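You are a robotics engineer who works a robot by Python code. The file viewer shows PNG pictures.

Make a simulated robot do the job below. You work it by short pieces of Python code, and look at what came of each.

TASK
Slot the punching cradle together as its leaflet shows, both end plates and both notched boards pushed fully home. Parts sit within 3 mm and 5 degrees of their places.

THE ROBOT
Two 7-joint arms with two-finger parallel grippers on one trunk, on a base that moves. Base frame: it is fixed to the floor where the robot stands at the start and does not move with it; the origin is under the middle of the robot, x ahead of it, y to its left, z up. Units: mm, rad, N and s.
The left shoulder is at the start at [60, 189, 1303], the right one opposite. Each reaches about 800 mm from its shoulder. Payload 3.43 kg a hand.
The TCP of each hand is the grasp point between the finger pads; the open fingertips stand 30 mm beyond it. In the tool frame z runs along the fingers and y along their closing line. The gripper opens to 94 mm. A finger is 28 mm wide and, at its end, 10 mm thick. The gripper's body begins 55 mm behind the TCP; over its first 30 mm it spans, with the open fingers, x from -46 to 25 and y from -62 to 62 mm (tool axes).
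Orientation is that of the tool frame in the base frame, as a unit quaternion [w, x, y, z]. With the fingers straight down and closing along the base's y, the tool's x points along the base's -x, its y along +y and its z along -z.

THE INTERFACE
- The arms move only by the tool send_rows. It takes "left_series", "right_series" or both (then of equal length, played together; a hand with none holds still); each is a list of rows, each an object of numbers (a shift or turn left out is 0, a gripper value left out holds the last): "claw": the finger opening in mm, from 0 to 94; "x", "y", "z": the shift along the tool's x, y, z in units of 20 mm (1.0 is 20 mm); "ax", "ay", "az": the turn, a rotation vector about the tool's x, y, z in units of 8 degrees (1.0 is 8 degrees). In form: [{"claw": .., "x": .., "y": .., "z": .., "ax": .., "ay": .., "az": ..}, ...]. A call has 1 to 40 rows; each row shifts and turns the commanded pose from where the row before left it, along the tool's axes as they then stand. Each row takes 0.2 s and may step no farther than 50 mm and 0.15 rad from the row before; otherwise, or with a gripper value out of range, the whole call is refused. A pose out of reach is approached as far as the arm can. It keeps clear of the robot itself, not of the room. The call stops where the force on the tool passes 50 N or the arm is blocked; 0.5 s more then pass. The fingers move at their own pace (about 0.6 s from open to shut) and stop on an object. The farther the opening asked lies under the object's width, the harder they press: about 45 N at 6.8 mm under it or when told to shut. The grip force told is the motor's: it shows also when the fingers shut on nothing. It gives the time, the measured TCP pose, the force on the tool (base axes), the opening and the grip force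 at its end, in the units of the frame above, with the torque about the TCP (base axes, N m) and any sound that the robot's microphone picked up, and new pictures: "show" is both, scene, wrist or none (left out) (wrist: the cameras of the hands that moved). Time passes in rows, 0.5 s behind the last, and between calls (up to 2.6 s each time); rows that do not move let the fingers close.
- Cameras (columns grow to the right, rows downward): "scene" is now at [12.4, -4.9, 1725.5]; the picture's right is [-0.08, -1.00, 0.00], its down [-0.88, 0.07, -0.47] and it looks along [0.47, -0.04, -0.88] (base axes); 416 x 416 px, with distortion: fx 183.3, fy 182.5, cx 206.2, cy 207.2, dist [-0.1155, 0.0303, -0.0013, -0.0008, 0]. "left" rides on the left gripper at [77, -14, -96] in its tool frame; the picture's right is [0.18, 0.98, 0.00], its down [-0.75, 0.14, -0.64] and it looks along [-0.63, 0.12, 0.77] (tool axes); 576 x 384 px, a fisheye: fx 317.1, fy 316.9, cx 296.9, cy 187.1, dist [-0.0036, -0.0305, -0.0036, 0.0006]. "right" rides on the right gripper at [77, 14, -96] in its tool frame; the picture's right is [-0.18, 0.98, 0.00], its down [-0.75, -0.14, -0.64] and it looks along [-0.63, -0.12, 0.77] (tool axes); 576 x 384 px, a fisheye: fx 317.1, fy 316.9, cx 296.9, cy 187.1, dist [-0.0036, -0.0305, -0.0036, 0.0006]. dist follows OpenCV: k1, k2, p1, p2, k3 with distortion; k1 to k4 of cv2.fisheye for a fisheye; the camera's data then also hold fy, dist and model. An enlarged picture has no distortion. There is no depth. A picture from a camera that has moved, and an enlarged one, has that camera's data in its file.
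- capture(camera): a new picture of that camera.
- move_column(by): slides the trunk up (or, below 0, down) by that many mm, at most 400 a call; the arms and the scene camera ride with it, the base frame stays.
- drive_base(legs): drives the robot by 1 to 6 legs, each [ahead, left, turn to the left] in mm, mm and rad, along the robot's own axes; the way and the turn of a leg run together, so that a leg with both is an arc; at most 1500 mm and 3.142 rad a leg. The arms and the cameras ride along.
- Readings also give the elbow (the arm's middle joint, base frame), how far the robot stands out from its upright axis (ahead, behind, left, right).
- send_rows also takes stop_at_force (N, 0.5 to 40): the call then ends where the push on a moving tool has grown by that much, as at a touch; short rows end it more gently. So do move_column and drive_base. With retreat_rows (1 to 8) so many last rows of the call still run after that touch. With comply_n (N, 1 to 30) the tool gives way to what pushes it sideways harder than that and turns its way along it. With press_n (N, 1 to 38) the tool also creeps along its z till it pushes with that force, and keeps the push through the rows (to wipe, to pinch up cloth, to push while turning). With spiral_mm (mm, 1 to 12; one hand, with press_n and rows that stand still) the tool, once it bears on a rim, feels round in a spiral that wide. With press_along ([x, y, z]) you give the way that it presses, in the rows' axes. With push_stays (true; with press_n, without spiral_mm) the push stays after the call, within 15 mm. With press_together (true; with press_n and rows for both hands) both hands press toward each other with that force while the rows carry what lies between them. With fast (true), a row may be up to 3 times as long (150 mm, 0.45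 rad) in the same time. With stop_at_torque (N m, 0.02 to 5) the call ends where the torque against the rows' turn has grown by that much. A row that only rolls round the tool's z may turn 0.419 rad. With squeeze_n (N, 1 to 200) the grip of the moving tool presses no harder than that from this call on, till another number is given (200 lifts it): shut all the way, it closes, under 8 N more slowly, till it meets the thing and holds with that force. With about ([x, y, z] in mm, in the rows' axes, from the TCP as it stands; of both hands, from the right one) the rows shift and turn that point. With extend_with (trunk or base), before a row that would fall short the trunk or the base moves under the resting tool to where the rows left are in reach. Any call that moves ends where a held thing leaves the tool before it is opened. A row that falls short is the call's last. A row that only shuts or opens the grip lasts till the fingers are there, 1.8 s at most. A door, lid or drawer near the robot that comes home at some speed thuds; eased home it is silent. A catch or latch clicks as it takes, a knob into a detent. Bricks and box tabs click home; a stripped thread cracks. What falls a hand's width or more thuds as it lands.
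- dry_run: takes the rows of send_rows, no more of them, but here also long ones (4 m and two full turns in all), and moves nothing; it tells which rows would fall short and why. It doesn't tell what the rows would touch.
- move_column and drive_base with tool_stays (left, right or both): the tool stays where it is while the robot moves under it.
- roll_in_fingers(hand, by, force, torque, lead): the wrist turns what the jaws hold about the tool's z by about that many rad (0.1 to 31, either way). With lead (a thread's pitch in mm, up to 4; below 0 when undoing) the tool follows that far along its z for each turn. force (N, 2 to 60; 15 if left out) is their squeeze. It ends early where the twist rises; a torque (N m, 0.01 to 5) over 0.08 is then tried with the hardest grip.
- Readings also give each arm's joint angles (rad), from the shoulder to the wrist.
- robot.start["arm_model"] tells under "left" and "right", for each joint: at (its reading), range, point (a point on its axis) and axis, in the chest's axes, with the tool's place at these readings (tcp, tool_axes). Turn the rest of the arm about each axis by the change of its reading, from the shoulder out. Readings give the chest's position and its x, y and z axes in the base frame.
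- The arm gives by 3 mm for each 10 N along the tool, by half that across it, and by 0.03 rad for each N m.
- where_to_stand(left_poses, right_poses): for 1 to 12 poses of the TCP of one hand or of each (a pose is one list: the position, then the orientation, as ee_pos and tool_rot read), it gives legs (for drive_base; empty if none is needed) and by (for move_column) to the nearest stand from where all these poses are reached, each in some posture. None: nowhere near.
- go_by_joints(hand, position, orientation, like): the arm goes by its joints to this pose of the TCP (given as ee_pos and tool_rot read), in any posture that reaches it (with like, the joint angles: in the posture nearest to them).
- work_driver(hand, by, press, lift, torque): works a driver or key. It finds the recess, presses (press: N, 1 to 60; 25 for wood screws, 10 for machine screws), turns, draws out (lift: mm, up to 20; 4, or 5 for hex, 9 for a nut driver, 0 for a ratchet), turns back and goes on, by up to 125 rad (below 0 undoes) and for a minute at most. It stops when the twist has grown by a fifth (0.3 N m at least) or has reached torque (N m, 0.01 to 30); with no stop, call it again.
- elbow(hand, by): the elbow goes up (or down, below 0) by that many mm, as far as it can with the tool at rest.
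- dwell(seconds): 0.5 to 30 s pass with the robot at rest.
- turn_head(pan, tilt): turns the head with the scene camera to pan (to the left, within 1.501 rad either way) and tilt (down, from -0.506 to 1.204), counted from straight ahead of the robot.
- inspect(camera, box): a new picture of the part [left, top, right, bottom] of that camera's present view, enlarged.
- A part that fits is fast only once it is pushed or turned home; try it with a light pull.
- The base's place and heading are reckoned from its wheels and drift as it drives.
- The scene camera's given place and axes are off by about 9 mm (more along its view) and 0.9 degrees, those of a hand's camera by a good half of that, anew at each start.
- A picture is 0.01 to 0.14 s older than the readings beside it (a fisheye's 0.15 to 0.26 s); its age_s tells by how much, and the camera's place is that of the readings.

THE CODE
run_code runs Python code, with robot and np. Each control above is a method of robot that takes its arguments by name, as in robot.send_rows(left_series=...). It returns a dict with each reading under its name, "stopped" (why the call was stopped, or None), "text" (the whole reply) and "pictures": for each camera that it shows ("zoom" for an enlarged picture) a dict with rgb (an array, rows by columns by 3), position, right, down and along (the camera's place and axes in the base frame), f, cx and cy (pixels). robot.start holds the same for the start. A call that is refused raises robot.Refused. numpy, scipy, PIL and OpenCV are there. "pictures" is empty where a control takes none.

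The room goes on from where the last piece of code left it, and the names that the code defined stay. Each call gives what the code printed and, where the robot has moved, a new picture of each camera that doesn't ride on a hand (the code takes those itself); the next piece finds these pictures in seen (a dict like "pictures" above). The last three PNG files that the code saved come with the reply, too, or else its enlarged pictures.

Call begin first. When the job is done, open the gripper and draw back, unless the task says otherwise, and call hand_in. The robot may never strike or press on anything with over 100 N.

Request:
begin()

```text
The code runs in /workdir/runs/start0.
clock: 0.0
left_ee_pos: [344.0, 230.7, 1092.8]
left_tool_rot: [-0.002, 0.0, 1.0, 0.0]
left_force: [-0.4, 0.3, 0.0]
left_ft_torque: [0.02, -0.03, 0.0]
left_finger_gap: 94.2
left_gripper_force: 0.1
left_joint angles: [0.145, 0.26, 0.494, 2.098, 0.0, 0.291, -0.145]
left_elbow: [233.3, 215.9, 1549.8]
right_ee_pos: [334.0, -103.8, 1067.9]
right_tool_rot: [-0.001, 0.0, 1.0, 0.0]
right_force: [0.8, 0.7, 0.0]
right_ft_torque: [0.04, -0.02, 0.0]
right_finger_gap: 93.8
right_gripper_force: 0.0
right_joint angles: [-0.3, 0.351, 0.494, 2.089, 0.0, 0.206, 0.3]
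right_elbow: [248.7, -131.0, 1529.9]
trunk travel left (down, up): [-875.0, 115.0]
robot x, y, heading: [-2.0, 3.9, 0.0]
stands out: [390.0, 230.0, 292.0, 270.0]
chest position: [0.5, 0.3, 1303.2]
chest axes: [[1.0, 0.0, -0.0013], [0.0, 1.0, -0.0004], [0.0013, 0.0004, 1.0]]
head pan, tilt: [-0.079, 1.08]
at 0 s; pictures: scene
```

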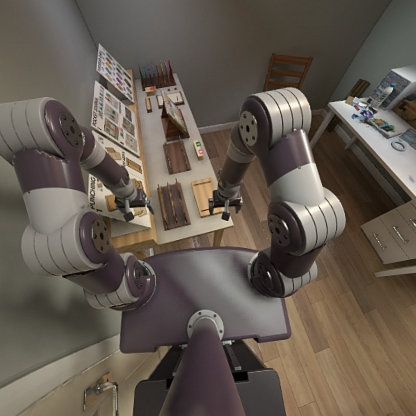

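```python
from PIL import Image
import json
print(robot.start.keys())
print(robot.start['text'] if 'text' in robot.start else '')
def sv(p,name,scale=1):
    im=Image.fromarray(np.asarray(p['rgb']).astype('uint8'))
    if scale!=1: im=im.resize((int(im.width*scale),int(im.height*scale)),Image.LANCZOS)
    im.save(name)
r=robot.inspect(camera='scene',box=[90,110,250,270]); sv(r['pictures']['zoom'],'z.png'); print({k:v for k,v in r['pictures']['zoom'].items() if k!='rgb'})
r=robot.capture(camera='left'); sv(r['pictures']['left'],'l.png',1.5);print({k:v for k,v in r['pictures']['left'].items() if k!='rgb'})
r=robot.capture(camera='right'); sv(r['pictures']['right'],'r.png',1.5);print({k:v for k,v in r['pictures']['right'].items() if k!='rgb'})
print(robot.start['arm_model'])
```

```text
dict_keys(['stopped', 'text', 'clock', 'left_ee_pos', 'left_tool_rot', 'left_force', 'left_ft_torque', 'left_finger_gap', 'left_gripper_force', 'left_joint angles', 'left_elbow', 'right_ee_pos', 'right_tool_rot', 'right_force', 'right_ft_torque', 'right_finger_gap', 'right_gripper_force', 'right_joint angles', 'right_elbow', 'trunk travel left (down, up)', 'robot x, y, heading', 'stands out', 'chest position', 'chest axes', 'head pan, tilt', 'pictures', 'arm_model'])
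clock: 0.0
left_ee_pos: [344.0, 230.7, 1092.8]
left_tool_rot: [-0.002, 0.0, 1.0, 0.0]
left_force: [-0.4, 0.3, 0.0]
left_ft_torque: [0.02, -0.03, 0.0]
left_finger_gap: 94.2
left_gripper_force: 0.1
left_joint angles: [0.145, 0.26, 0.494, 2.098, 0.0, 0.291, -0.145]
left_elbow: [233.3, 215.9, 1549.8]
right_ee_pos: [334.0, -103.8, 1067.9]
right_tool_rot: [-0.001, 0.0, 1.0, 0.0]
right_force: [0.8, 0.7, 0.0]
right_ft_torque: [0.04, -0.02, 0.0]
right_finger_gap: 93.8
right_gripper_force: 0.0
right_joint angles: [-0.3, 0.351, 0.494, 2.089, 0.0, 0.206, 0.3]
right_elbow: [248.7, -131.0, 1529.9]
trunk travel left (down, up): [-875.0, 115.0]
robot x, y, heading: [-2.0, 3.9, 0.0]
stands out: [390.0, 230.0, 292.0, 270.0]
chest position: [0.5, 0.3, 1303.2]
chest axes: [[1.0, 0.0, -0.0013], [0.0, 1.0, -0.0004], [0.0013, 0.0004, 1.0]]
head pan, tilt: [-0.079, 1.08]
{'position': array([  12.4,   -4.9, 1725.5]), 'right': array([-7.920e-02, -9.969e-01,  5.000e-04]), 'down': array([-0.8803,  0.0697, -0.4693]), 'along': array([ 0.4678, -0.0376, -0.883 ]), 'f': 443.9, 'cx': 303.8, 'cy': 253.5, 'age_s': 0.041}
{'position': array([ 267.2,  215.3, 1189.5]), 'right': array([-1.847e-01,  9.828e-01,  8.000e-04]), 'down': array([0.7545, 0.1412, 0.6409]), 'along': array([ 0.6298,  0.119 , -0.7675]), 'f': 317.1, 'cx': 296.9, 'cy': 187.1, 'fy': 316.9, 'dist': array([-0.0036, -0.0305, -0.0036,  0.0006]), 'model': 'fisheye', 'age_s': 0.172}
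{'position': array([ 256.6,  -90.6, 1164.8]), 'right': array([ 0.1838,  0.9829, -0.    ]), 'down': array([ 0.7543, -0.141 ,  0.6412]), 'along': array([ 0.6303, -0.1179, -0.7673]), 'f': 317.1, 'cx': 296.9, 'cy': 187.1, 'fy': 316.9, 'dist': array([-0.0036, -0.0305, -0.0036,  0.0006]), 'model': 'fisheye', 'age_s': 0.17}
{'left': {'at': [0.14434, 0.2597, 0.49323, 2.09736, 0.0, 0.29112, -0.14434], 'range': [[-2.25147, 2.25147], [-0.31416, 2.70526], [-0.45379, 1.65806], [0.03491, 2.56563], [-2.86234, 2.86234], [-2.00713, 0.95993], [-3.00197, 3.00197]], 'point': [[58.4, 188.3, -99.4], [58.3, 188.3, 0.6], [98.5, 194.1, 154.0], [230.8, 213.3, 246.3], [288.4, 221.7, 173.5], [340.9, 229.4, -2.6], [341.0, 229.4, -72.6]], 'axis': [[-0.0013, -0.0004, 1.0], [-0.1438, 0.9896, 0.0002], [-0.1438, 0.9896, 0.0002], [-0.1438, 0.9896, 0.0002], [-0.2854, -0.0417, 0.9575], [-0.1438, 0.9896, 0.0002], [-0.0015, -0.0004, 1.0]], 'slides': [False, False, False, False, False, False, False], 'tcp': [341.2, 229.5, -207.6], 'tool_axes': [[-1.0, 0.0, -0.0015], [0.0, 1.0, 0.0004], [0.0015, 0.0004, -1.0]]}, 'right': {'at': [-0.30037, 0.35099, 0.49463, 2.09003, -0.00035, 0.20577, 0.30072], 'range': [[-2.25147, 2.25147], [-0.31416, 2.70526], [-0.45379, 1.65806], [0.03491, 2.56563], [-2.86234, 2.86234], [-2.00713, 0.95993], [-3.00197, 3.00197]], 'point': [[58.4, -189.3, -99.6], [58.3, -189.4, 0.4], [110.3, -173.3, 149.6], [245.6, -131.3, 229.1], [295.1, -116.0, 151.6], [331.2, -104.8, -28.4], [331.3, -104.8, -98.4]], 'axis': [[0.0013, 0.0004, -1.0], [-0.296, 0.9552, 0.0], [-0.296, 0.9552, 0.0], [-0.296, 0.9552, 0.0], [0.1967, 0.0609, -0.9786], [-0.2963, 0.9551, -0.0001], [0.0015, 0.0004, -1.0]], 'slides': [False, False, False, False, False, False, False], 'tcp': [331.5, -104.7, -233.4], 'tool_axes': [[-1.0, -0.0001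, -0.0015], [-0.0001, 1.0, 0.0004], [0.0015, 0.0004, -1.0]]}}
at 0 s; pictures: z.png, l.png, r.png
```

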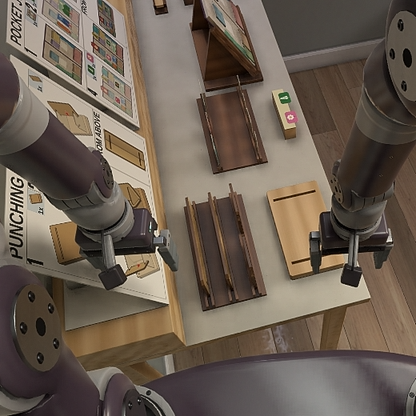

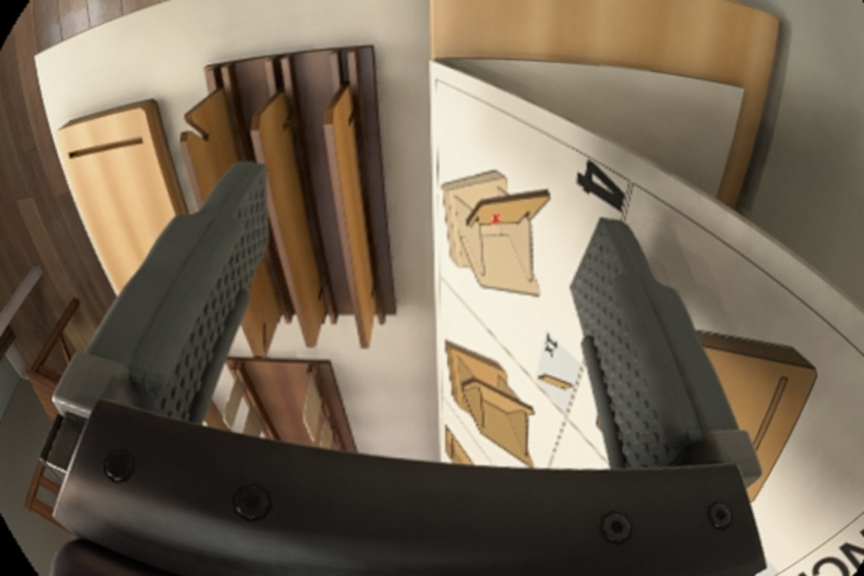

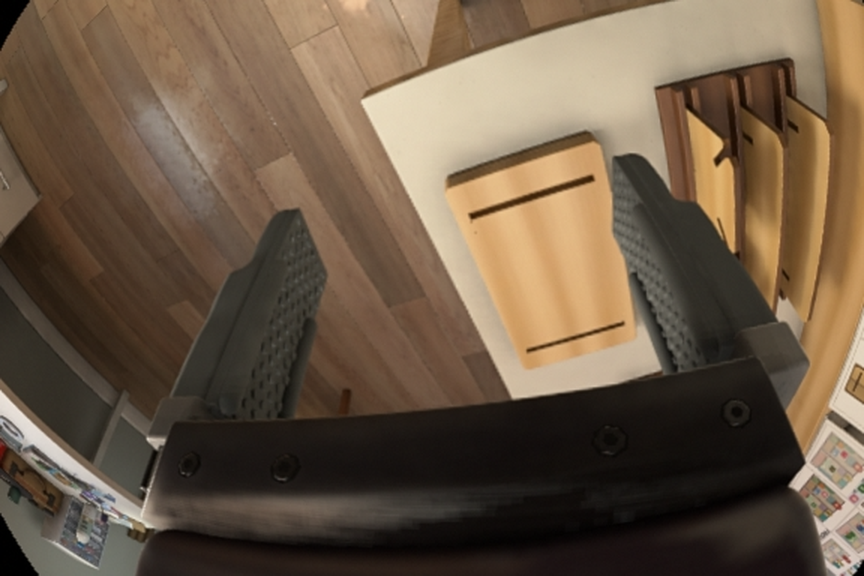

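```python
r=robot.inspect(camera='scene',box=[80,130,160,250]); sv(r['pictures']['zoom'],'z1.png',2)
r=robot.inspect(camera='scene',box=[150,170,220,240]); sv(r['pictures']['zoom'],'z2.png',2)
r=robot.inspect(camera='scene',box=[150,120,210,180]); sv(r['pictures']['zoom'],'z3.png',2)
```

```text
at 0 s; pictures: z1.png, z2.png, z3.png
```

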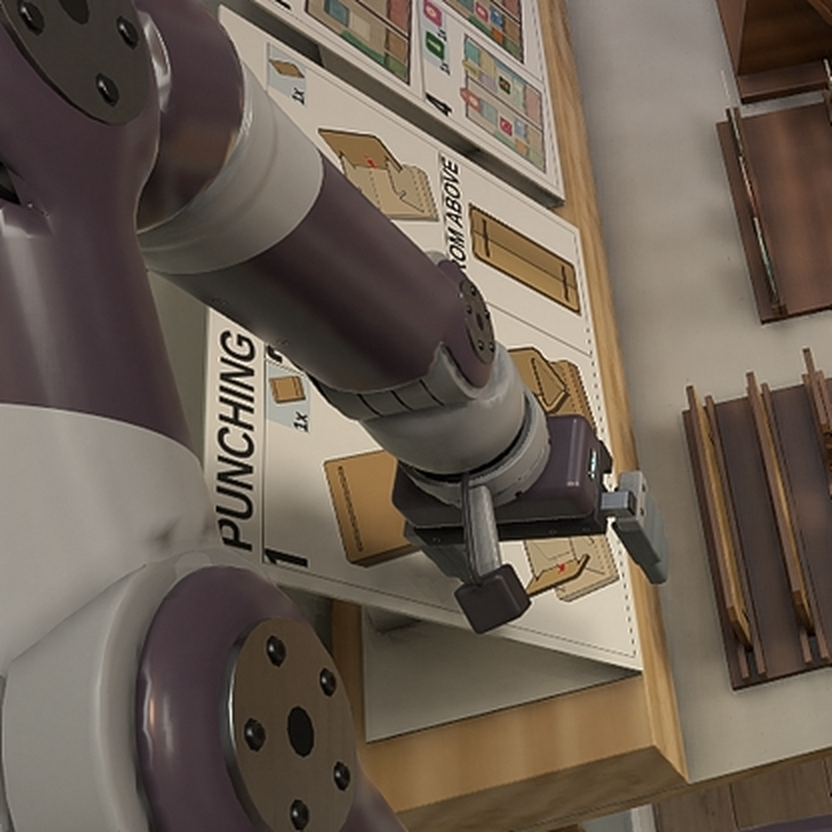

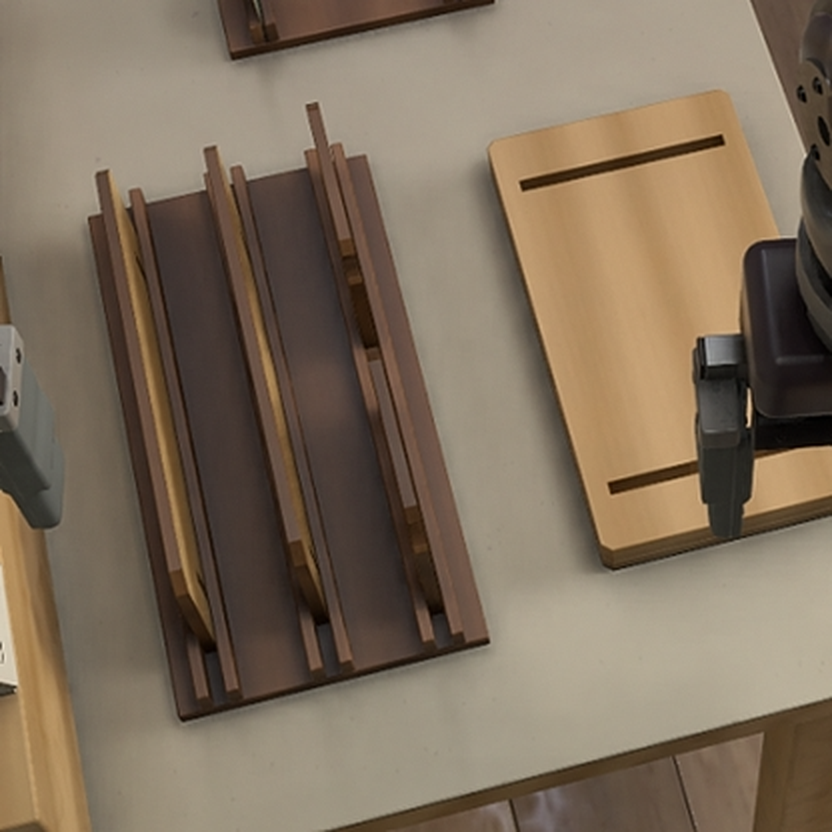

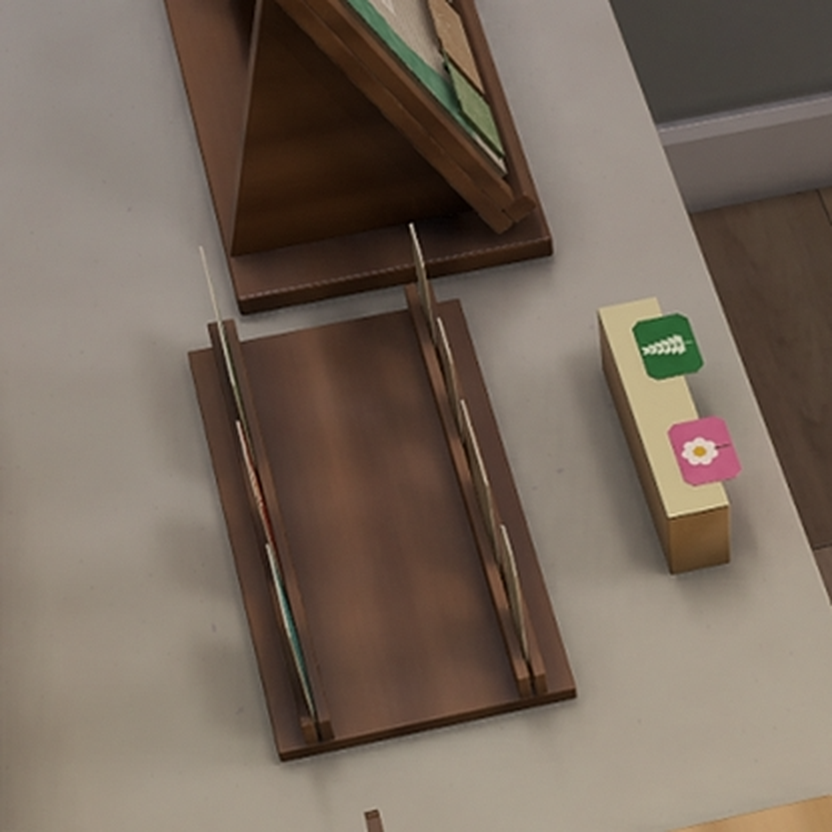

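```python
import cv2
from scipy.spatial.transform import Rotation as Rot
np.set_printoptions(precision=3,suppress=True,linewidth=160)
def camR(p):
    R=np.array([p['right'],p['down'],p['along']],float).T
    u,s,vt=np.linalg.svd(R); return u@vt
def ray(p,uv):
    uv=np.array(uv,float).reshape(-1,2)
    K=np.array([[p['f'],0,p['cx']],[0,p.get('fy',p['f']),p['cy']],[0,0,1]])
    if p.get('model')=='fisheye':
        x=(uv[:,0]-K[0,2])/K[0,0]; y=(uv[:,1]-K[1,2])/K[1,1]
        td=np.hypot(x,y)+1e-12; k=p['dist']; t=td.copy()
        for i in range(20):
            f=t*(1+k[0]*t**2+k[1]*t**4+k[2]*t**6+k[3]*t**8)-td
            df=1+3*k[0]*t**2+5*k[1]*t**4+7*k[2]*t**6+9*k[3]*t**8
            t=t-f/df
        d=np.c_[np.sin(t)*x/td,np.sin(t)*y/td,np.cos(t)]
    else:
        if p.get('dist') is not None:
            n=cv2.undistortPoints(uv.reshape(-1,1,2),K,np.array(p['dist'],float)).reshape(-1,2)
        else: n=np.c_[(uv[:,0]-K[0,2])/K[0,0],(uv[:,1]-K[1,2])/K[1,1]]
        d=np.c_[n,np.ones(len(n))]; d/=np.linalg.norm(d,axis=1)[:,None]
    return d@camR(p).T
def proj(p,X):
    X=np.array(X,float).reshape(-1,3)
    c=(X-np.array(p['position']))@camR(p)
    fx,fy=p['f'],p.get('fy',p['f'])
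    if p.get('model')=='fisheye':
        r=np.hypot(c[:,0],c[:,1])+1e-12; t=np.arctan2(r,c[:,2]); k=p['dist']
        td=t*(1+k[0]*t**2+k[1]*t**4+k[2]*t**6+k[3]*t**8)
        return np.c_[fx*td*c[:,0]/r+p['cx'],fy*td*c[:,1]/r+p['cy']]
    x=c[:,0]/c[:,2];y=c[:,1]/c[:,2]
    if p.get('dist') is not None:
        k1,k2,p1,p2,k3=p['dist']; r2=x*x+y*y; g=1+k1*r2+k2*r2**2+k3*r2**3
        x,y=x*g+2*p1*x*y+p2*(r2+2*x*x), y*g+p1*(r2+2*y*y)+2*p2*x*y
    return np.c_[fx*x+p['cx'],fy*y+p['cy']]
def onz(p,uv,z):
    d=ray(p,uv); o=np.array(p['position'],float)
    return o+d*((z-o[2])/d[:,2])[:,None]
def onplane(p,uv,p0,n):
    d=ray(p,uv); o=np.array(p['position'],float)
    return o+d*(((np.array(p0)-o)@n)/(d@n))[:,None]
def tri(obs):
    A=np.zeros((3,3));b=np.zeros(3);L=[]
    for p,uv in obs:
        d=ray(p,uv)[0];o=np.array(p['position'],float);M=np.eye(3)-np.outer(d,d);A+=M;b+=M@o;L.append((M,o))
    X=np.linalg.solve(A,b)
    return X,[round(float(np.linalg.norm(M@(X-o))),2) for M,o in L]
z2=robot.inspect(camera='scene',box=[150,170,220,240])['pictures']['zoom']
R0=robot.capture(camera='right')['pictures']['right']
L0=robot.capture(camera='left')['pictures']['left']
s=lambda a,k:np.array(a)/k
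print('base near-left top',tri([(z2,s([603,548],2)),(R0,s([597,138],1.5)),(L0,s([152,104],1.5))]))
print('near slot left',tri([(z2,s([610,488],2)),(R0,s([594,179],1.5)),(L0,s([142,142],1.5))]))
print('far slot left',tri([(z2,s([521,186],2)),(R0,s([624,324],1.5))]))
print('far slot right',tri([(z2,s([724,140],2)),(R0,s([527,351],1.5))]))
print('rack near right',tri([(z2,s([489,640],2)),(R0,s([655,88],1.5)),(L0,s([205,67],1.5))]))
print('rack near left',tri([(z2,s([180,716],2)),(R0,s([793,60],1.5)),(L0,s([373,46],1.5))]))
```

```text
base near-left top (array([407.473,  -6.924, 854.826]), [13.29, 6.79, 6.51])
near slot left (array([435.733, -12.869, 864.537]), [10.06, 6.63, 3.49])
far slot left (array([627.456,  24.99 , 835.391]), [8.57, 8.57])
far slot right (array([666.256, -80.231, 814.742]), [7.41, 7.41])
rack near right (array([373.807,  43.873, 847.702]), [9.84, 6.13, 3.89])
rack near left (array([348.228, 177.205, 848.925]), [10.08, 5.67, 4.8])
at 0 s; pictures: 008_zoom.png
```

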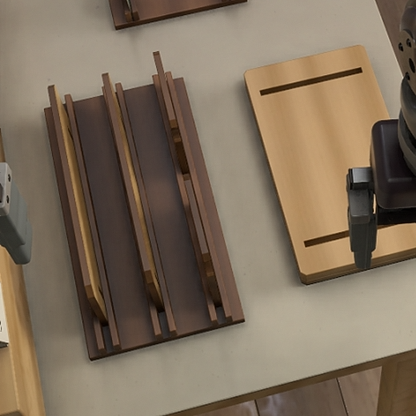

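```python
ST={'r':robot.start}
def upd(r):
    if 'left_ee_pos' in r: ST['r']=r
    return r
def q2R(q): return Rot.from_quat([q[1],q[2],q[3],q[0]]).as_matrix()
def R2q(R):
    q=Rot.from_matrix(R).as_quat(); return [q[3],q[0],q[1],q[2]]
def pose(h,r=None):
    r=r or ST['r']; return np.array(r[h+'_ee_pos'],float),q2R(r[h+'_tool_rot'])
RD=np.diag([-1.,1,-1])
def Rz(a): return Rot.from_euler('z',a,degrees=True).as_matrix()
def Rax(ax,a): ax=np.array(ax,float); return Rot.from_rotvec(ax/np.linalg.norm(ax)*np.radians(a)).as_matrix()
def mkrows(p0,R0,p1,R1,step=25,astep=0.1,n=None,claw=None):
    p0=np.array(p0,float);p1=np.array(p1,float)
    rv=Rot.from_matrix(R0.T@R1).as_rotvec()
    if n is None: n=int(max(1,np.ceil(np.linalg.norm(p1-p0)/step),np.ceil(np.linalg.norm(rv)/astep)))
    rows=[];R=R0.copy();dR=Rot.from_rotvec(rv/n).as_matrix()
    for i in range(n):
        d=R.T@((p1-p0)/n)/20; a=np.degrees(rv/n)/8
        row=dict(x=float(d[0]),y=float(d[1]),z=float(d[2]),ax=float(a[0]),ay=float(a[1]),az=float(a[2]))
        if claw is not None: row['claw']=float(claw)
        rows.append(row); R=R@dR
    return rows
def brief(h,r):
    p,R=pose(h,r)
    print(h,'t',r['clock'],'pos',p,'z',R[:,2],'yaw',round(np.degrees(np.arctan2(-R[1,0],-R[0,0])),2),'F',r[h+'_force'],'T',r[h+'_ft_torque'],'gap',r[h+'_finger_gap'],'gf',r[h+'_gripper_force'],'stopped',r['stopped'])
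def send(h,rows,**k):
    r=upd(robot.send_rows(**{h+'_series':rows},**k)); brief(h,r)
    for l in r['text'].split('\n'):
        if any(w in l for w in('sound','short','click','thud','felt','sank','heard')): print('  >>',l)
    return r
def go(h,p1=None,R1=None,step=25,astep=0.1,claw=None,n=None,**k):
    p0,R0=pose(h)
    p1=p0 if p1 is None else p1; R1=R0 if R1 is None else R1
    return send(h,mkrows(p0,R0,p1,R1,step,astep,n,claw),**k)
def dry(h,p1,R1):
    p0,R0=pose(h)
    print(robot.dry_run(**{h+'_series':mkrows(p0,R0,p1,R1)})['text'])
def cap(h):
    r=robot.capture(camera=h); upd(r); p=r['pictures'][h]; p['ee']=pose(h); p['cam']=h; return p
def zoom(h,box):
    r=robot.inspect(camera=h,box=[int(b) for b in box]); upd(r); p=r['pictures']['zoom']; p['cam']=h
    if h!='scene': p['ee']=pose(h)
    return p
dry('right',[334,-250,1120],RD)
dry('left',[480,120,1180],Rz(90)@RD)
r=go('right',[334,-250,1120],RD)
print(r['text'])
```

```text
every row is in reach
every row is in reach
right t 1.9 pos [ 334.9 -249.9 1119.1] z [ 0.     0.004 -1.   ] yaw -0.0 F [-0.1, 0.1, 0.1] T [-0.03, 0.01, 0.02] gap 93.8 gf 0.0 stopped None
clock: 1.9
left_ee_pos: [343.7, 228.4, 1094.8]
left_tool_rot: [-0.002, 0.0, 1.0, 0.0]
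left_force: [0.3, 0.1, 0.2]
left_ft_torque: [0.02, 0.01, -0.02]
left_finger_gap: 94.2
left_gripper_force: 0.0
left_joint angles: [0.143, 0.262, 0.492, 2.096, 0.002, 0.293, -0.145]
left_elbow: [232.9, 212.7, 1546.2]
right_ee_pos: [334.9, -249.9, 1119.1]
right_tool_rot: [0.0, 0.0, 1.0, 0.002]
right_force: [-0.1, 0.1, 0.1]
right_ft_torque: [-0.03, 0.01, 0.02]
right_finger_gap: 93.8
right_gripper_force: 0.0
right_joint angles: [0.22, 0.204, 0.426, 2.159, 0.007, 0.353, -0.227]
right_elbow: [209.9, -223.1, 1563.1]
right joints allow a turn about the tool's z of: [3.142, -2.793]
trunk travel left (down, up): [-875.0, 115.0]
robot x, y, heading: [-2.0, 3.9, 0.0]
stands out: [390.0, 230.0, 291.0, 312.0]
chest position: [1.2, -0.4, 1302.4]
chest axes: [[1.0, 0.0, -0.0012], [0.0, 1.0, 0.0004], [0.0012, -0.0004, 1.0]]
head pan, tilt: [-0.079, 1.08]
at 2 s; pictures: scene
```

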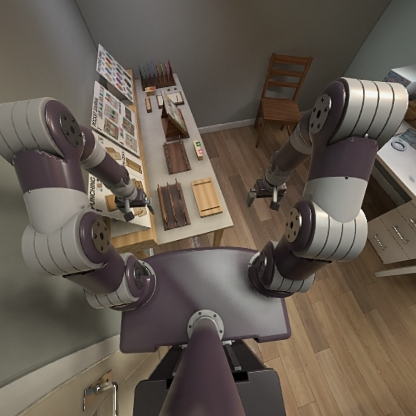

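```python
r=go('left',[380,150,1170],RD)
r=go('left',[500,130,1190],Rz(100)@RD)
p=cap('left'); 
Image.fromarray(p['rgb']).rotate(180).resize((1152,768),Image.LANCZOS).save('l.png')
print(r['text'])
```

```text
left t 3.5 pos [ 380.9  148.9 1168.2] z [-0.004  0.002 -1.   ] yaw 0.0 F [0.5, -0.1, 0.0] T [-0.02, 0.05, 0.02] gap 94.2 gf 0.1 stopped None
left t 8.3 pos [ 498.7  132.8 1192.6] z [ 0.008  0.001 -1.   ] yaw 100.14 F [-0.3, 0.3, -0.1] T [-0.02, 0.02, -0.04] gap 94.2 gf 0.2 stopped None
clock: 8.3
left_ee_pos: [498.7, 132.8, 1192.6]
left_tool_rot: [-0.003, 0.767, -0.642, 0.003]
left_force: [-0.3, 0.3, -0.1]
left_ft_torque: [-0.02, 0.02, -0.04]
left_finger_gap: 94.2
left_gripper_force: 0.2
left_joint angles: [-0.127, 0.503, 0.201, 1.546, -0.002, 0.881, 1.878]
left_elbow: [262.7, 168.3, 1540.0]
right_ee_pos: [335.0, -250.1, 1119.3]
right_tool_rot: [-0.001, 0.0, 1.0, 0.0]
right_force: [-0.7, -0.4, 0.7]
right_ft_torque: [0.0, -0.01, -0.01]
right_finger_gap: 93.8
right_gripper_force: 0.0
right_joint angles: [0.22, 0.202, 0.426, 2.161, -0.002, 0.353, -0.218]
right_elbow: [212.2, -221.4, 1569.0]
left joints allow a turn about the tool's z of: [4.887, -1.047]
trunk travel left (down, up): [-875.0, 115.0]
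robot x, y, heading: [-2.0, 3.9, 0.0]
stands out: [562.0, 230.0, 262.0, 312.0]
chest position: [1.7, -0.3, 1302.4]
chest axes: [[1.0, 0.0, -0.0016], [0.0, 1.0, 0.0003], [0.0016, -0.0003, 1.0]]
head pan, tilt: [-0.079, 1.08]
at 8 s; pictures: scene, l.png
```

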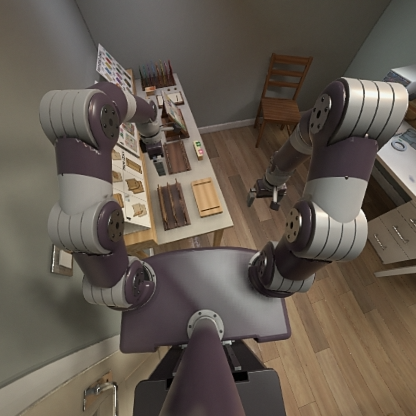

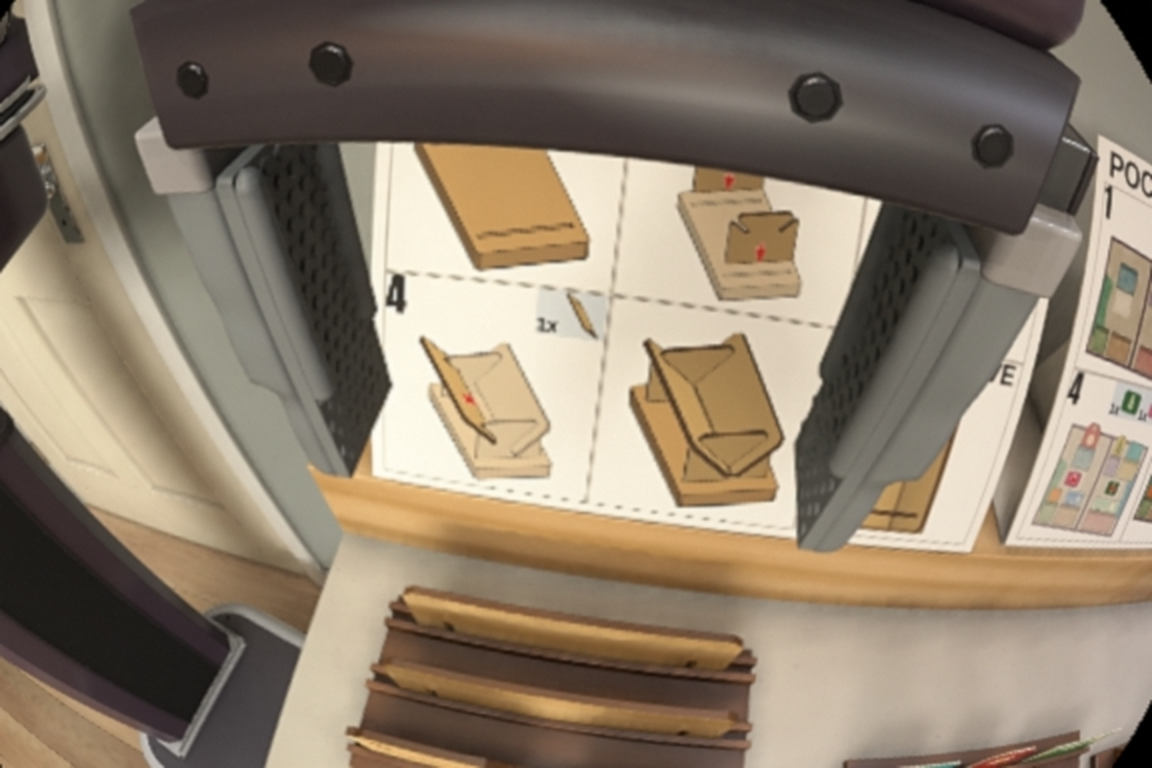

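```python
Rl=Rz(100)@Rax([0,1,0],-30)@RD
print(Rl[:,2])
dry('left',[500,140,1200],Rl)
r=go('left',[500,140,1200],Rl)
p=cap('left'); 
Image.fromarray(p['rgb']).rotate(180).resize((1152,768),Image.LANCZOS).save('l.png')
```

```text
[-0.087  0.492 -0.866]
left hand would fall short: row 3, 4, 5, 6 (row 3: joint 6 at its end (1 is at the shoulder); short by 2.0 mm and 0.087 rad; another posture of the arm reaches the last pose; with extend_with the robot looks for a place from which the rows are in reach)
left t 10.0 pos [ 496.8  135.1 1193.6] z [-0.027  0.17  -0.985] yaw 100.37 F [-0.6, 0.9, 0.1] T [0.03, -0.02, 0.02] gap 94.2 gf 0.0 stopped None
  >> left hand out of reach, approached as far as the arm can: row 3 (row 3: joint 6 at its end (1 is at the shoulder); short by 2.0 mm and 0.087 rad)
at 10 s; pictures: scene, l.png
```

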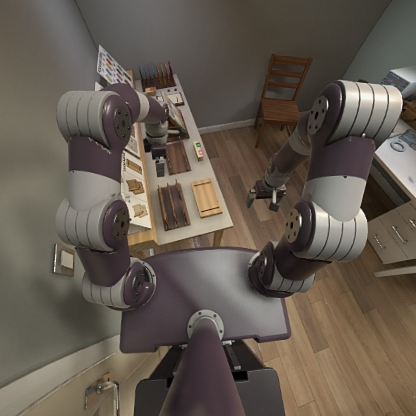

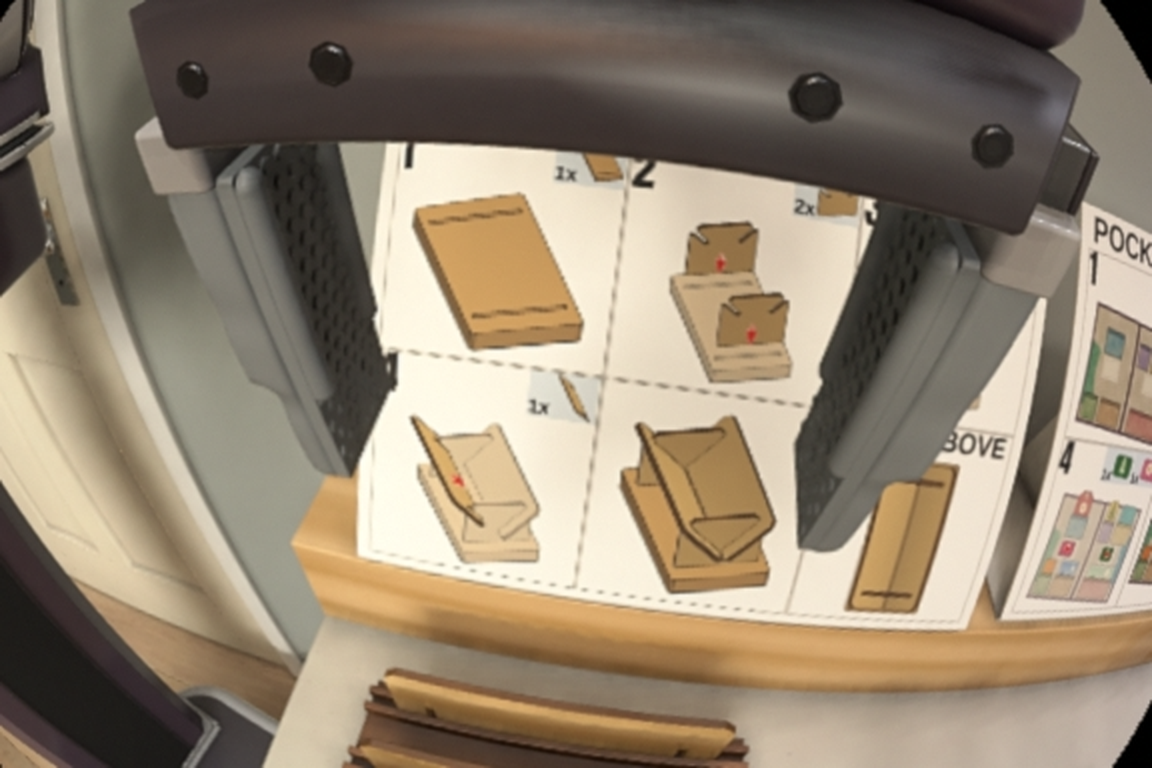

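```python
def rot180(p,name,k=2):
    im=Image.fromarray(p['rgb']).rotate(180); im.resize((int(im.width*k),int(im.height*k)),Image.LANCZOS).save(name)
def b180(x0,y0,x1,y1): return [576-x1/2,384-y1/2,576-x0/2,384-y0/2]
z=zoom('left',b180(610,170,850,410)); rot180(z,'a.png'); print(z['rgb'].shape)
z=zoom('left',b180(370,370,610,610)); rot180(z,'b.png')
z=zoom('left',b180(590,380,830,620)); rot180(z,'c.png')
```

```text
(576, 576, 3)
at 10 s; pictures: a.png, b.png, c.png
```

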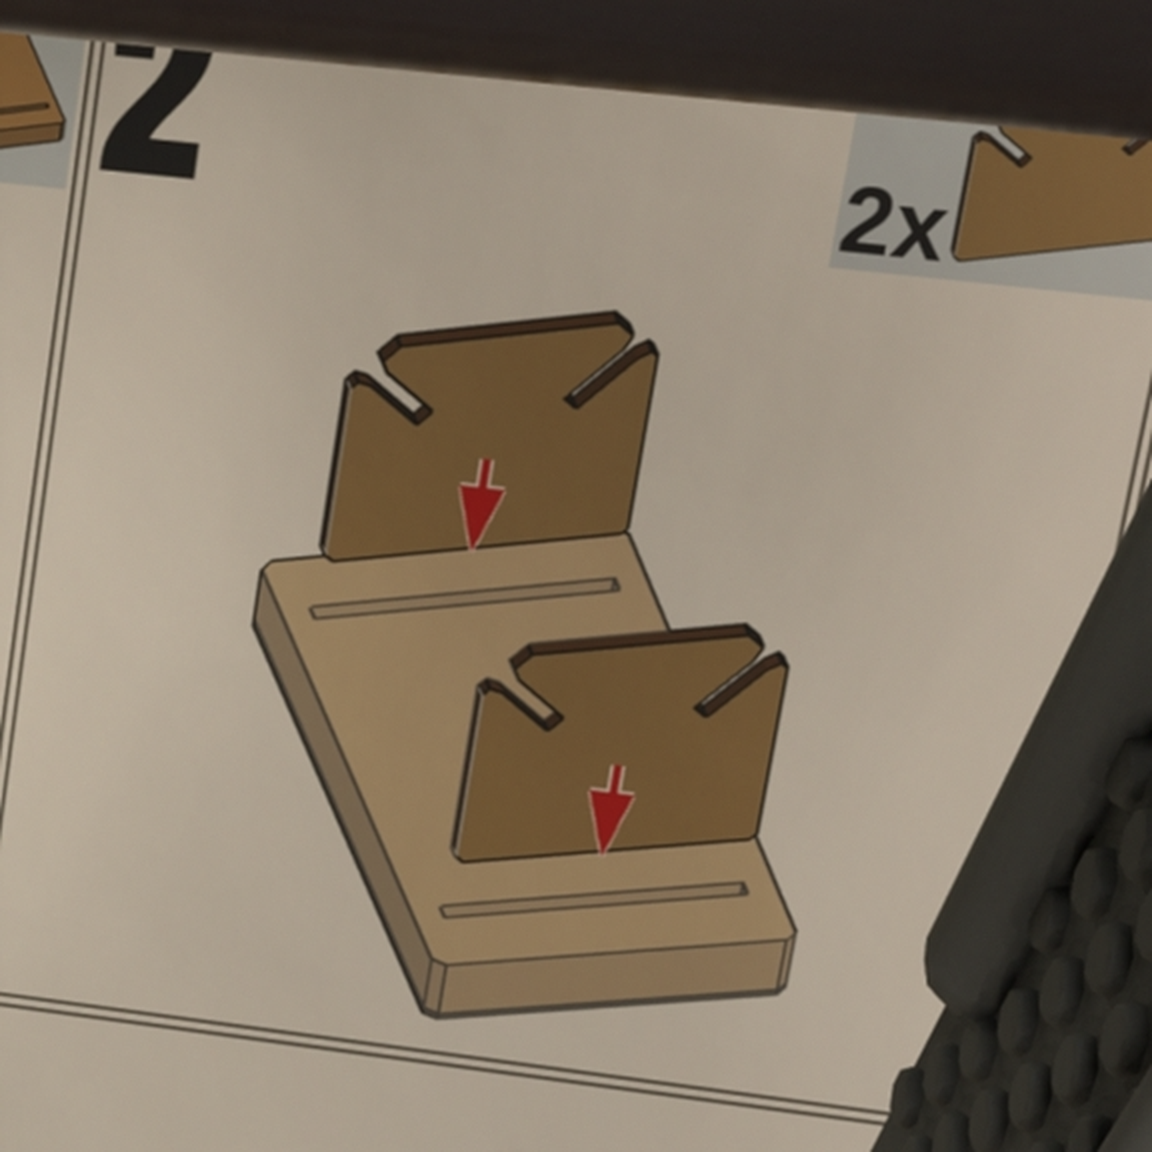

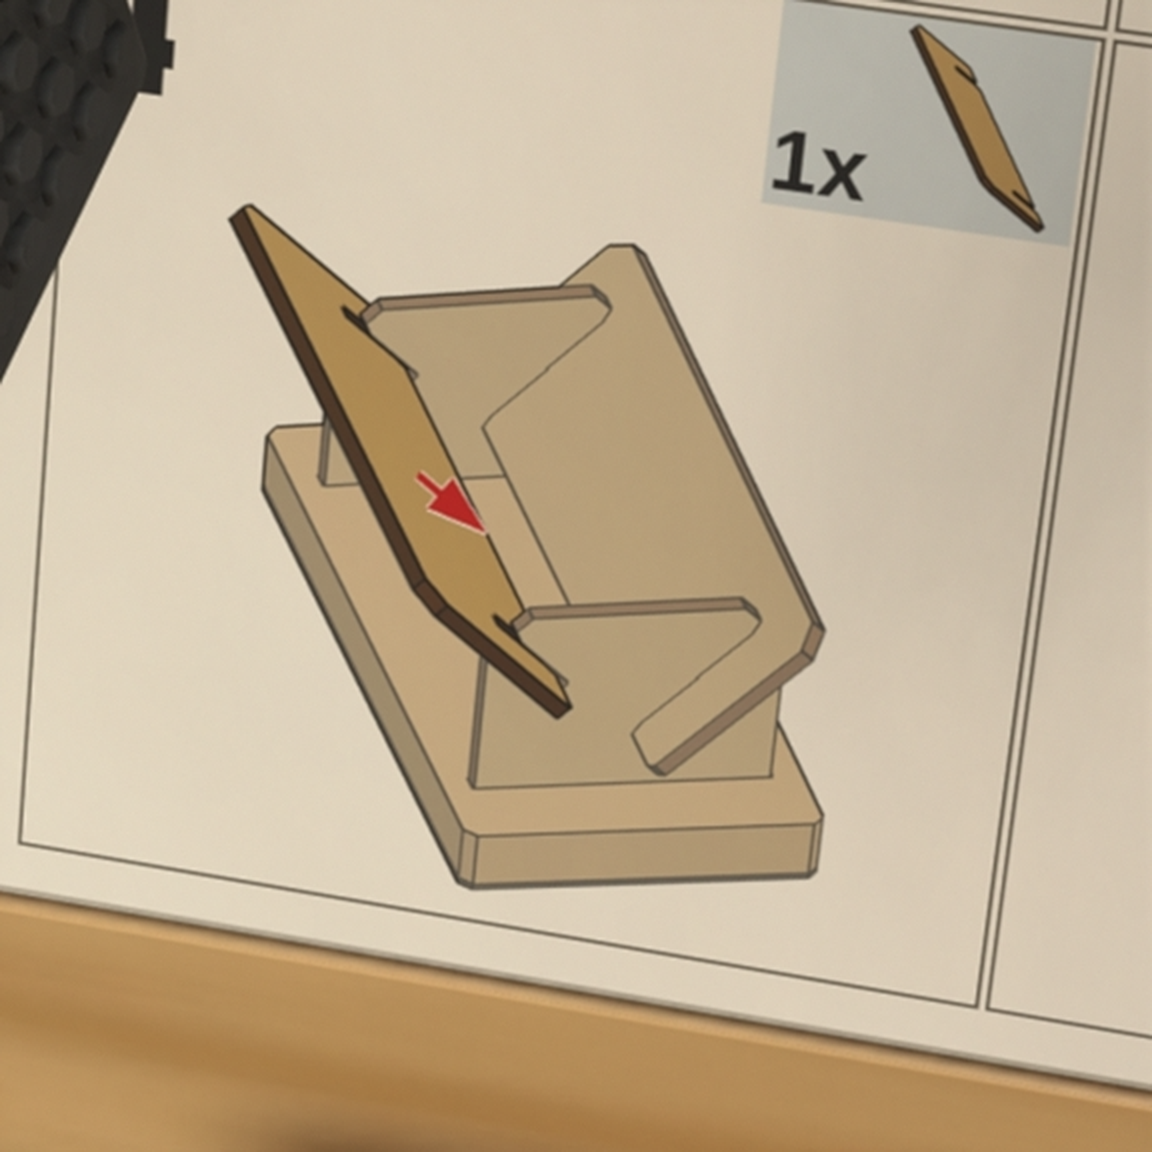

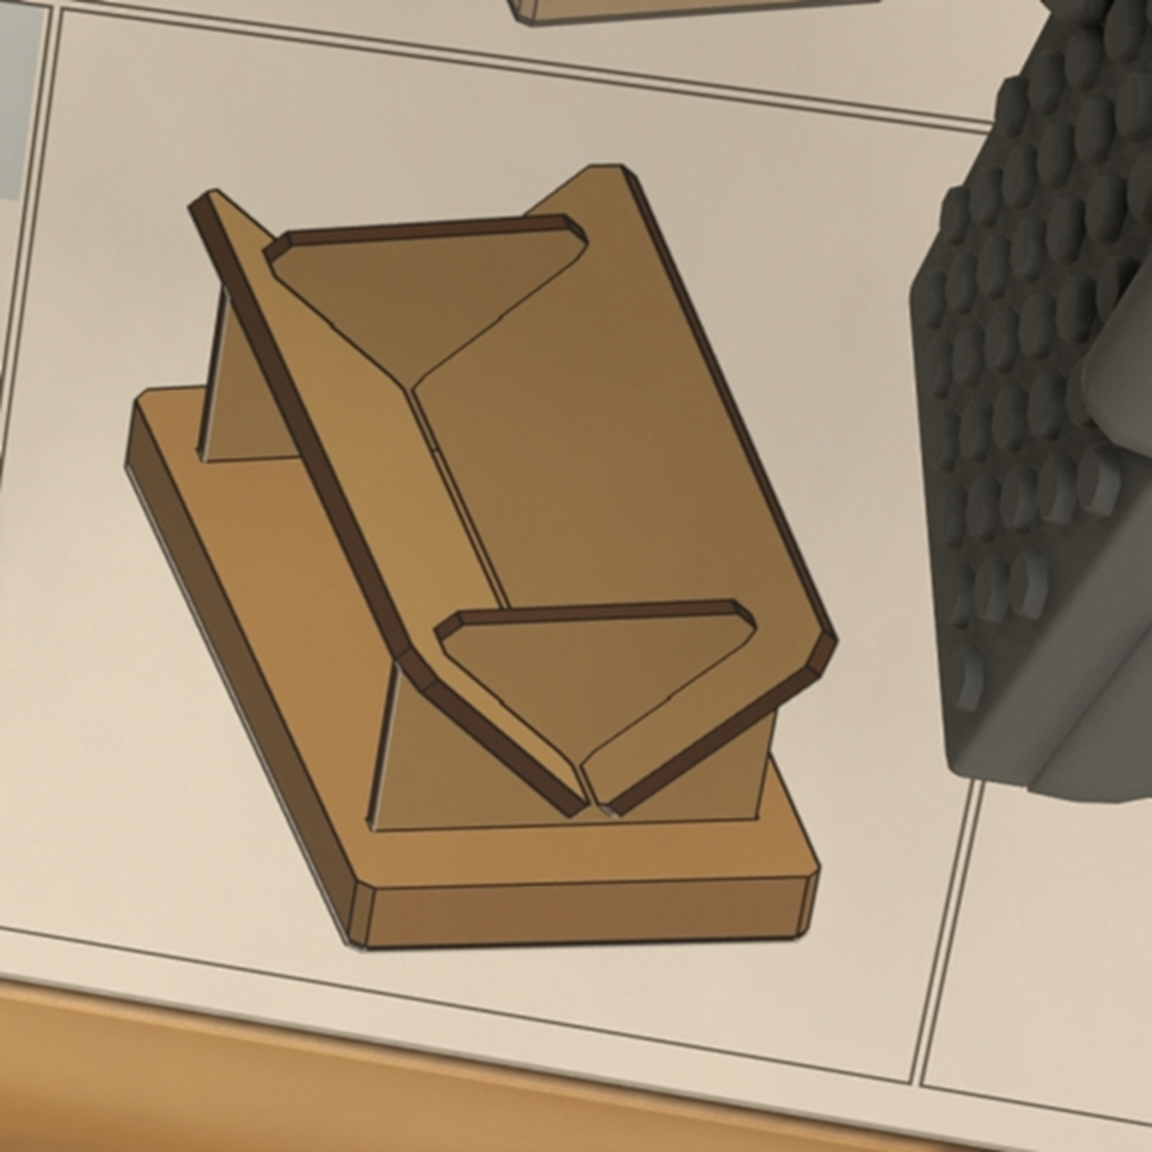

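```python
Rl=Rz(100)@Rax([0,1,0],-10)@RD
dry('left',[600,100,1150],Rl)
r=go('left',[600,100,1150],Rl)
p=cap('left'); rot180(p,'a.png')
z=zoom('left',[150,130,400,330]); rot180(z,'b.png')
```

```text
left hand would fall short: row 1, 2, 3, 4, 5 (row 1: joint 6 at its end (1 is at the shoulder); short by 8.0 mm and 0.0 rad; no clear posture reaches the last pose from here; it does with the base 100.0 mm ahead and 0.0 to the left; it does with the tool turned by [0.035, -0.262, -0.052] rad about the base axes; with extend_with the robot looks for a place from which the rows are in reach)
left t 10.8 pos [ 509.4  130.7 1188.2] z [-0.021  0.171 -0.985] yaw 100.23 F [-0.9, -0.2, -0.2] T [0.0, -0.02, -0.01] gap 94.2 gf 0.1 stopped None
  >> left hand out of reach, approached as far as the arm can: row 1 (row 1: joint 6 at its end (1 is at the shoulder); short by 8.0 mm and 0.0 rad)
at 11 s; pictures: scene, a.png, b.png
```

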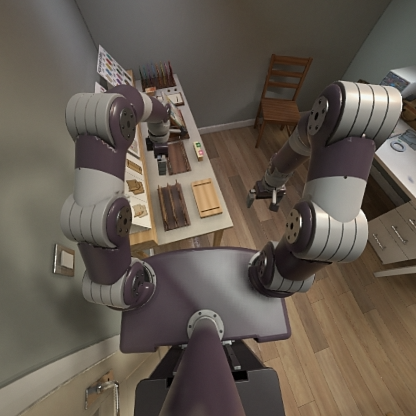

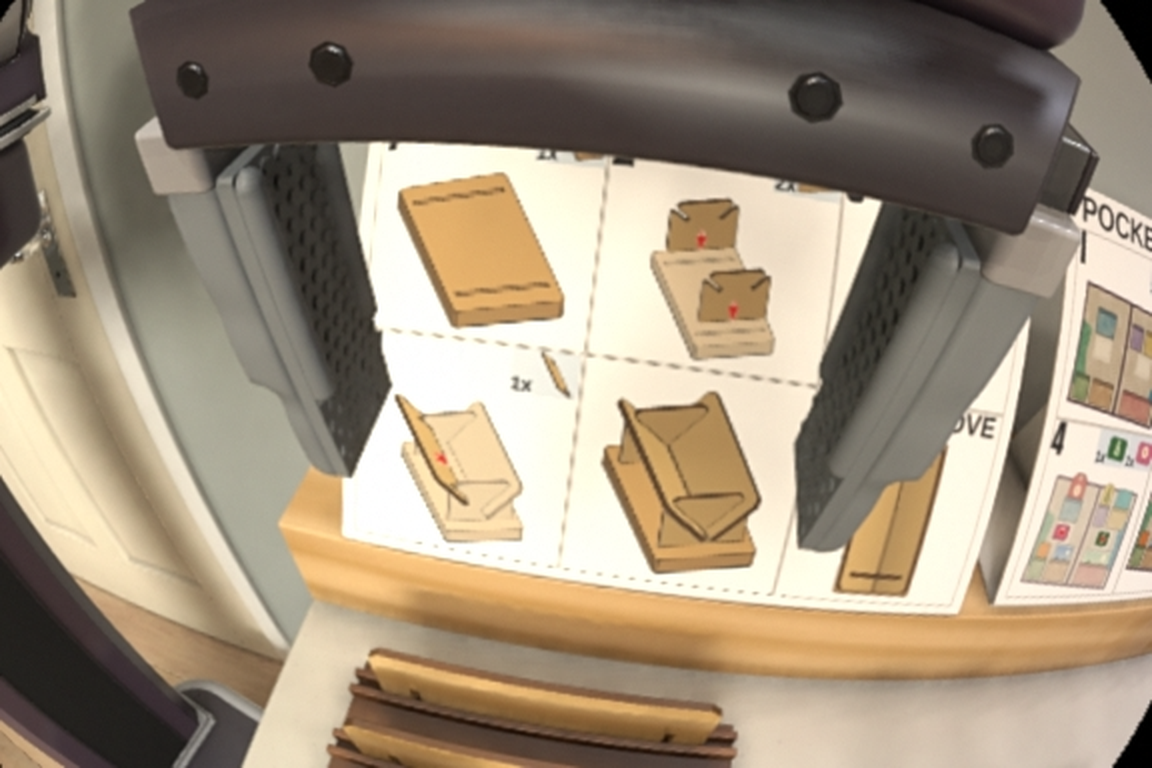

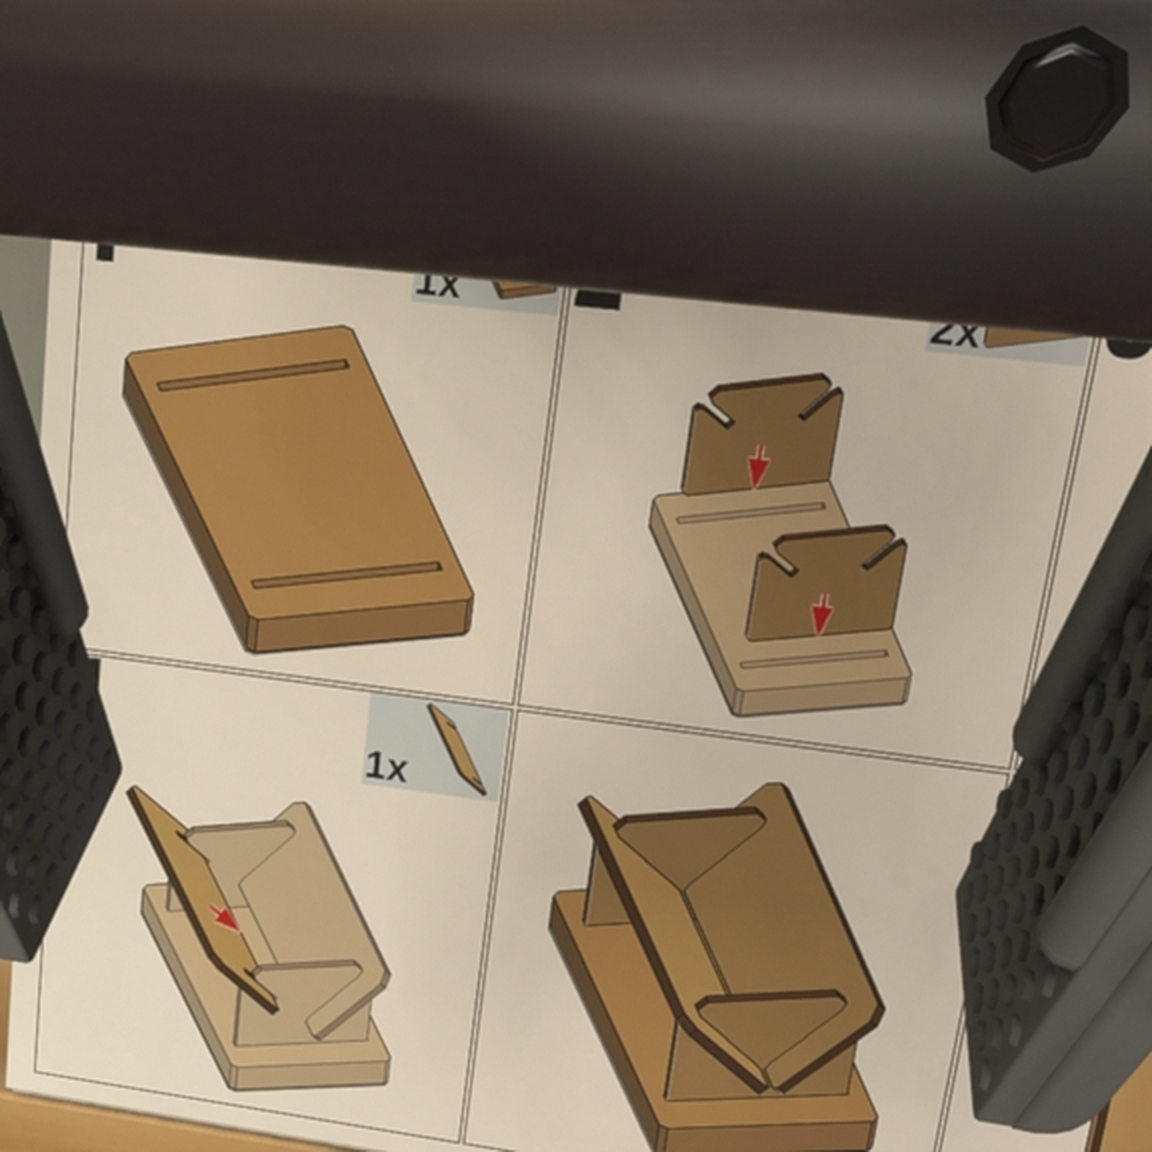

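```python
def go(h,p1=None,R1=None,step=25,astep=0.1,claw=None,n=None,check=True,**k):
    p0,R0=pose(h)
    p1=p0 if p1 is None else p1; R1=R0 if R1 is None else R1
    rows=mkrows(p0,R0,p1,R1,step,astep,n,claw)
    if check:
        t=robot.dry_run(**{h+'_series':rows})['text']
        if 'every row is in reach' not in t: raise RuntimeError(t)
    return send(h,rows,**k)
r=go('left',[470,110,1190],Rz(100)@RD)
r=go('left',[470,90,1240],Rz(70)@RD)
p=cap('left'); rot180(p,'a.png')
z=zoom('left',[150,130,400,330]); rot180(z,'b.png')
```

```text
left t 12.4 pos [ 470.   108.3 1188.2] z [-0.002  0.001 -1.   ] yaw 100.23 F [0.1, -0.3, -1.0] T [-0.01, 0.02, -0.01] gap 94.2 gf 0.1 stopped None
left t 14.7 pos [ 470.4   91.3 1241. ] z [-0.004 -0.001 -1.   ] yaw 69.8 F [-1.4, 0.5, -0.6] T [0.01, -0.04, 0.01] gap 94.2 gf 0.0 stopped None
at 15 s; pictures: scene, a.png, b.png
```

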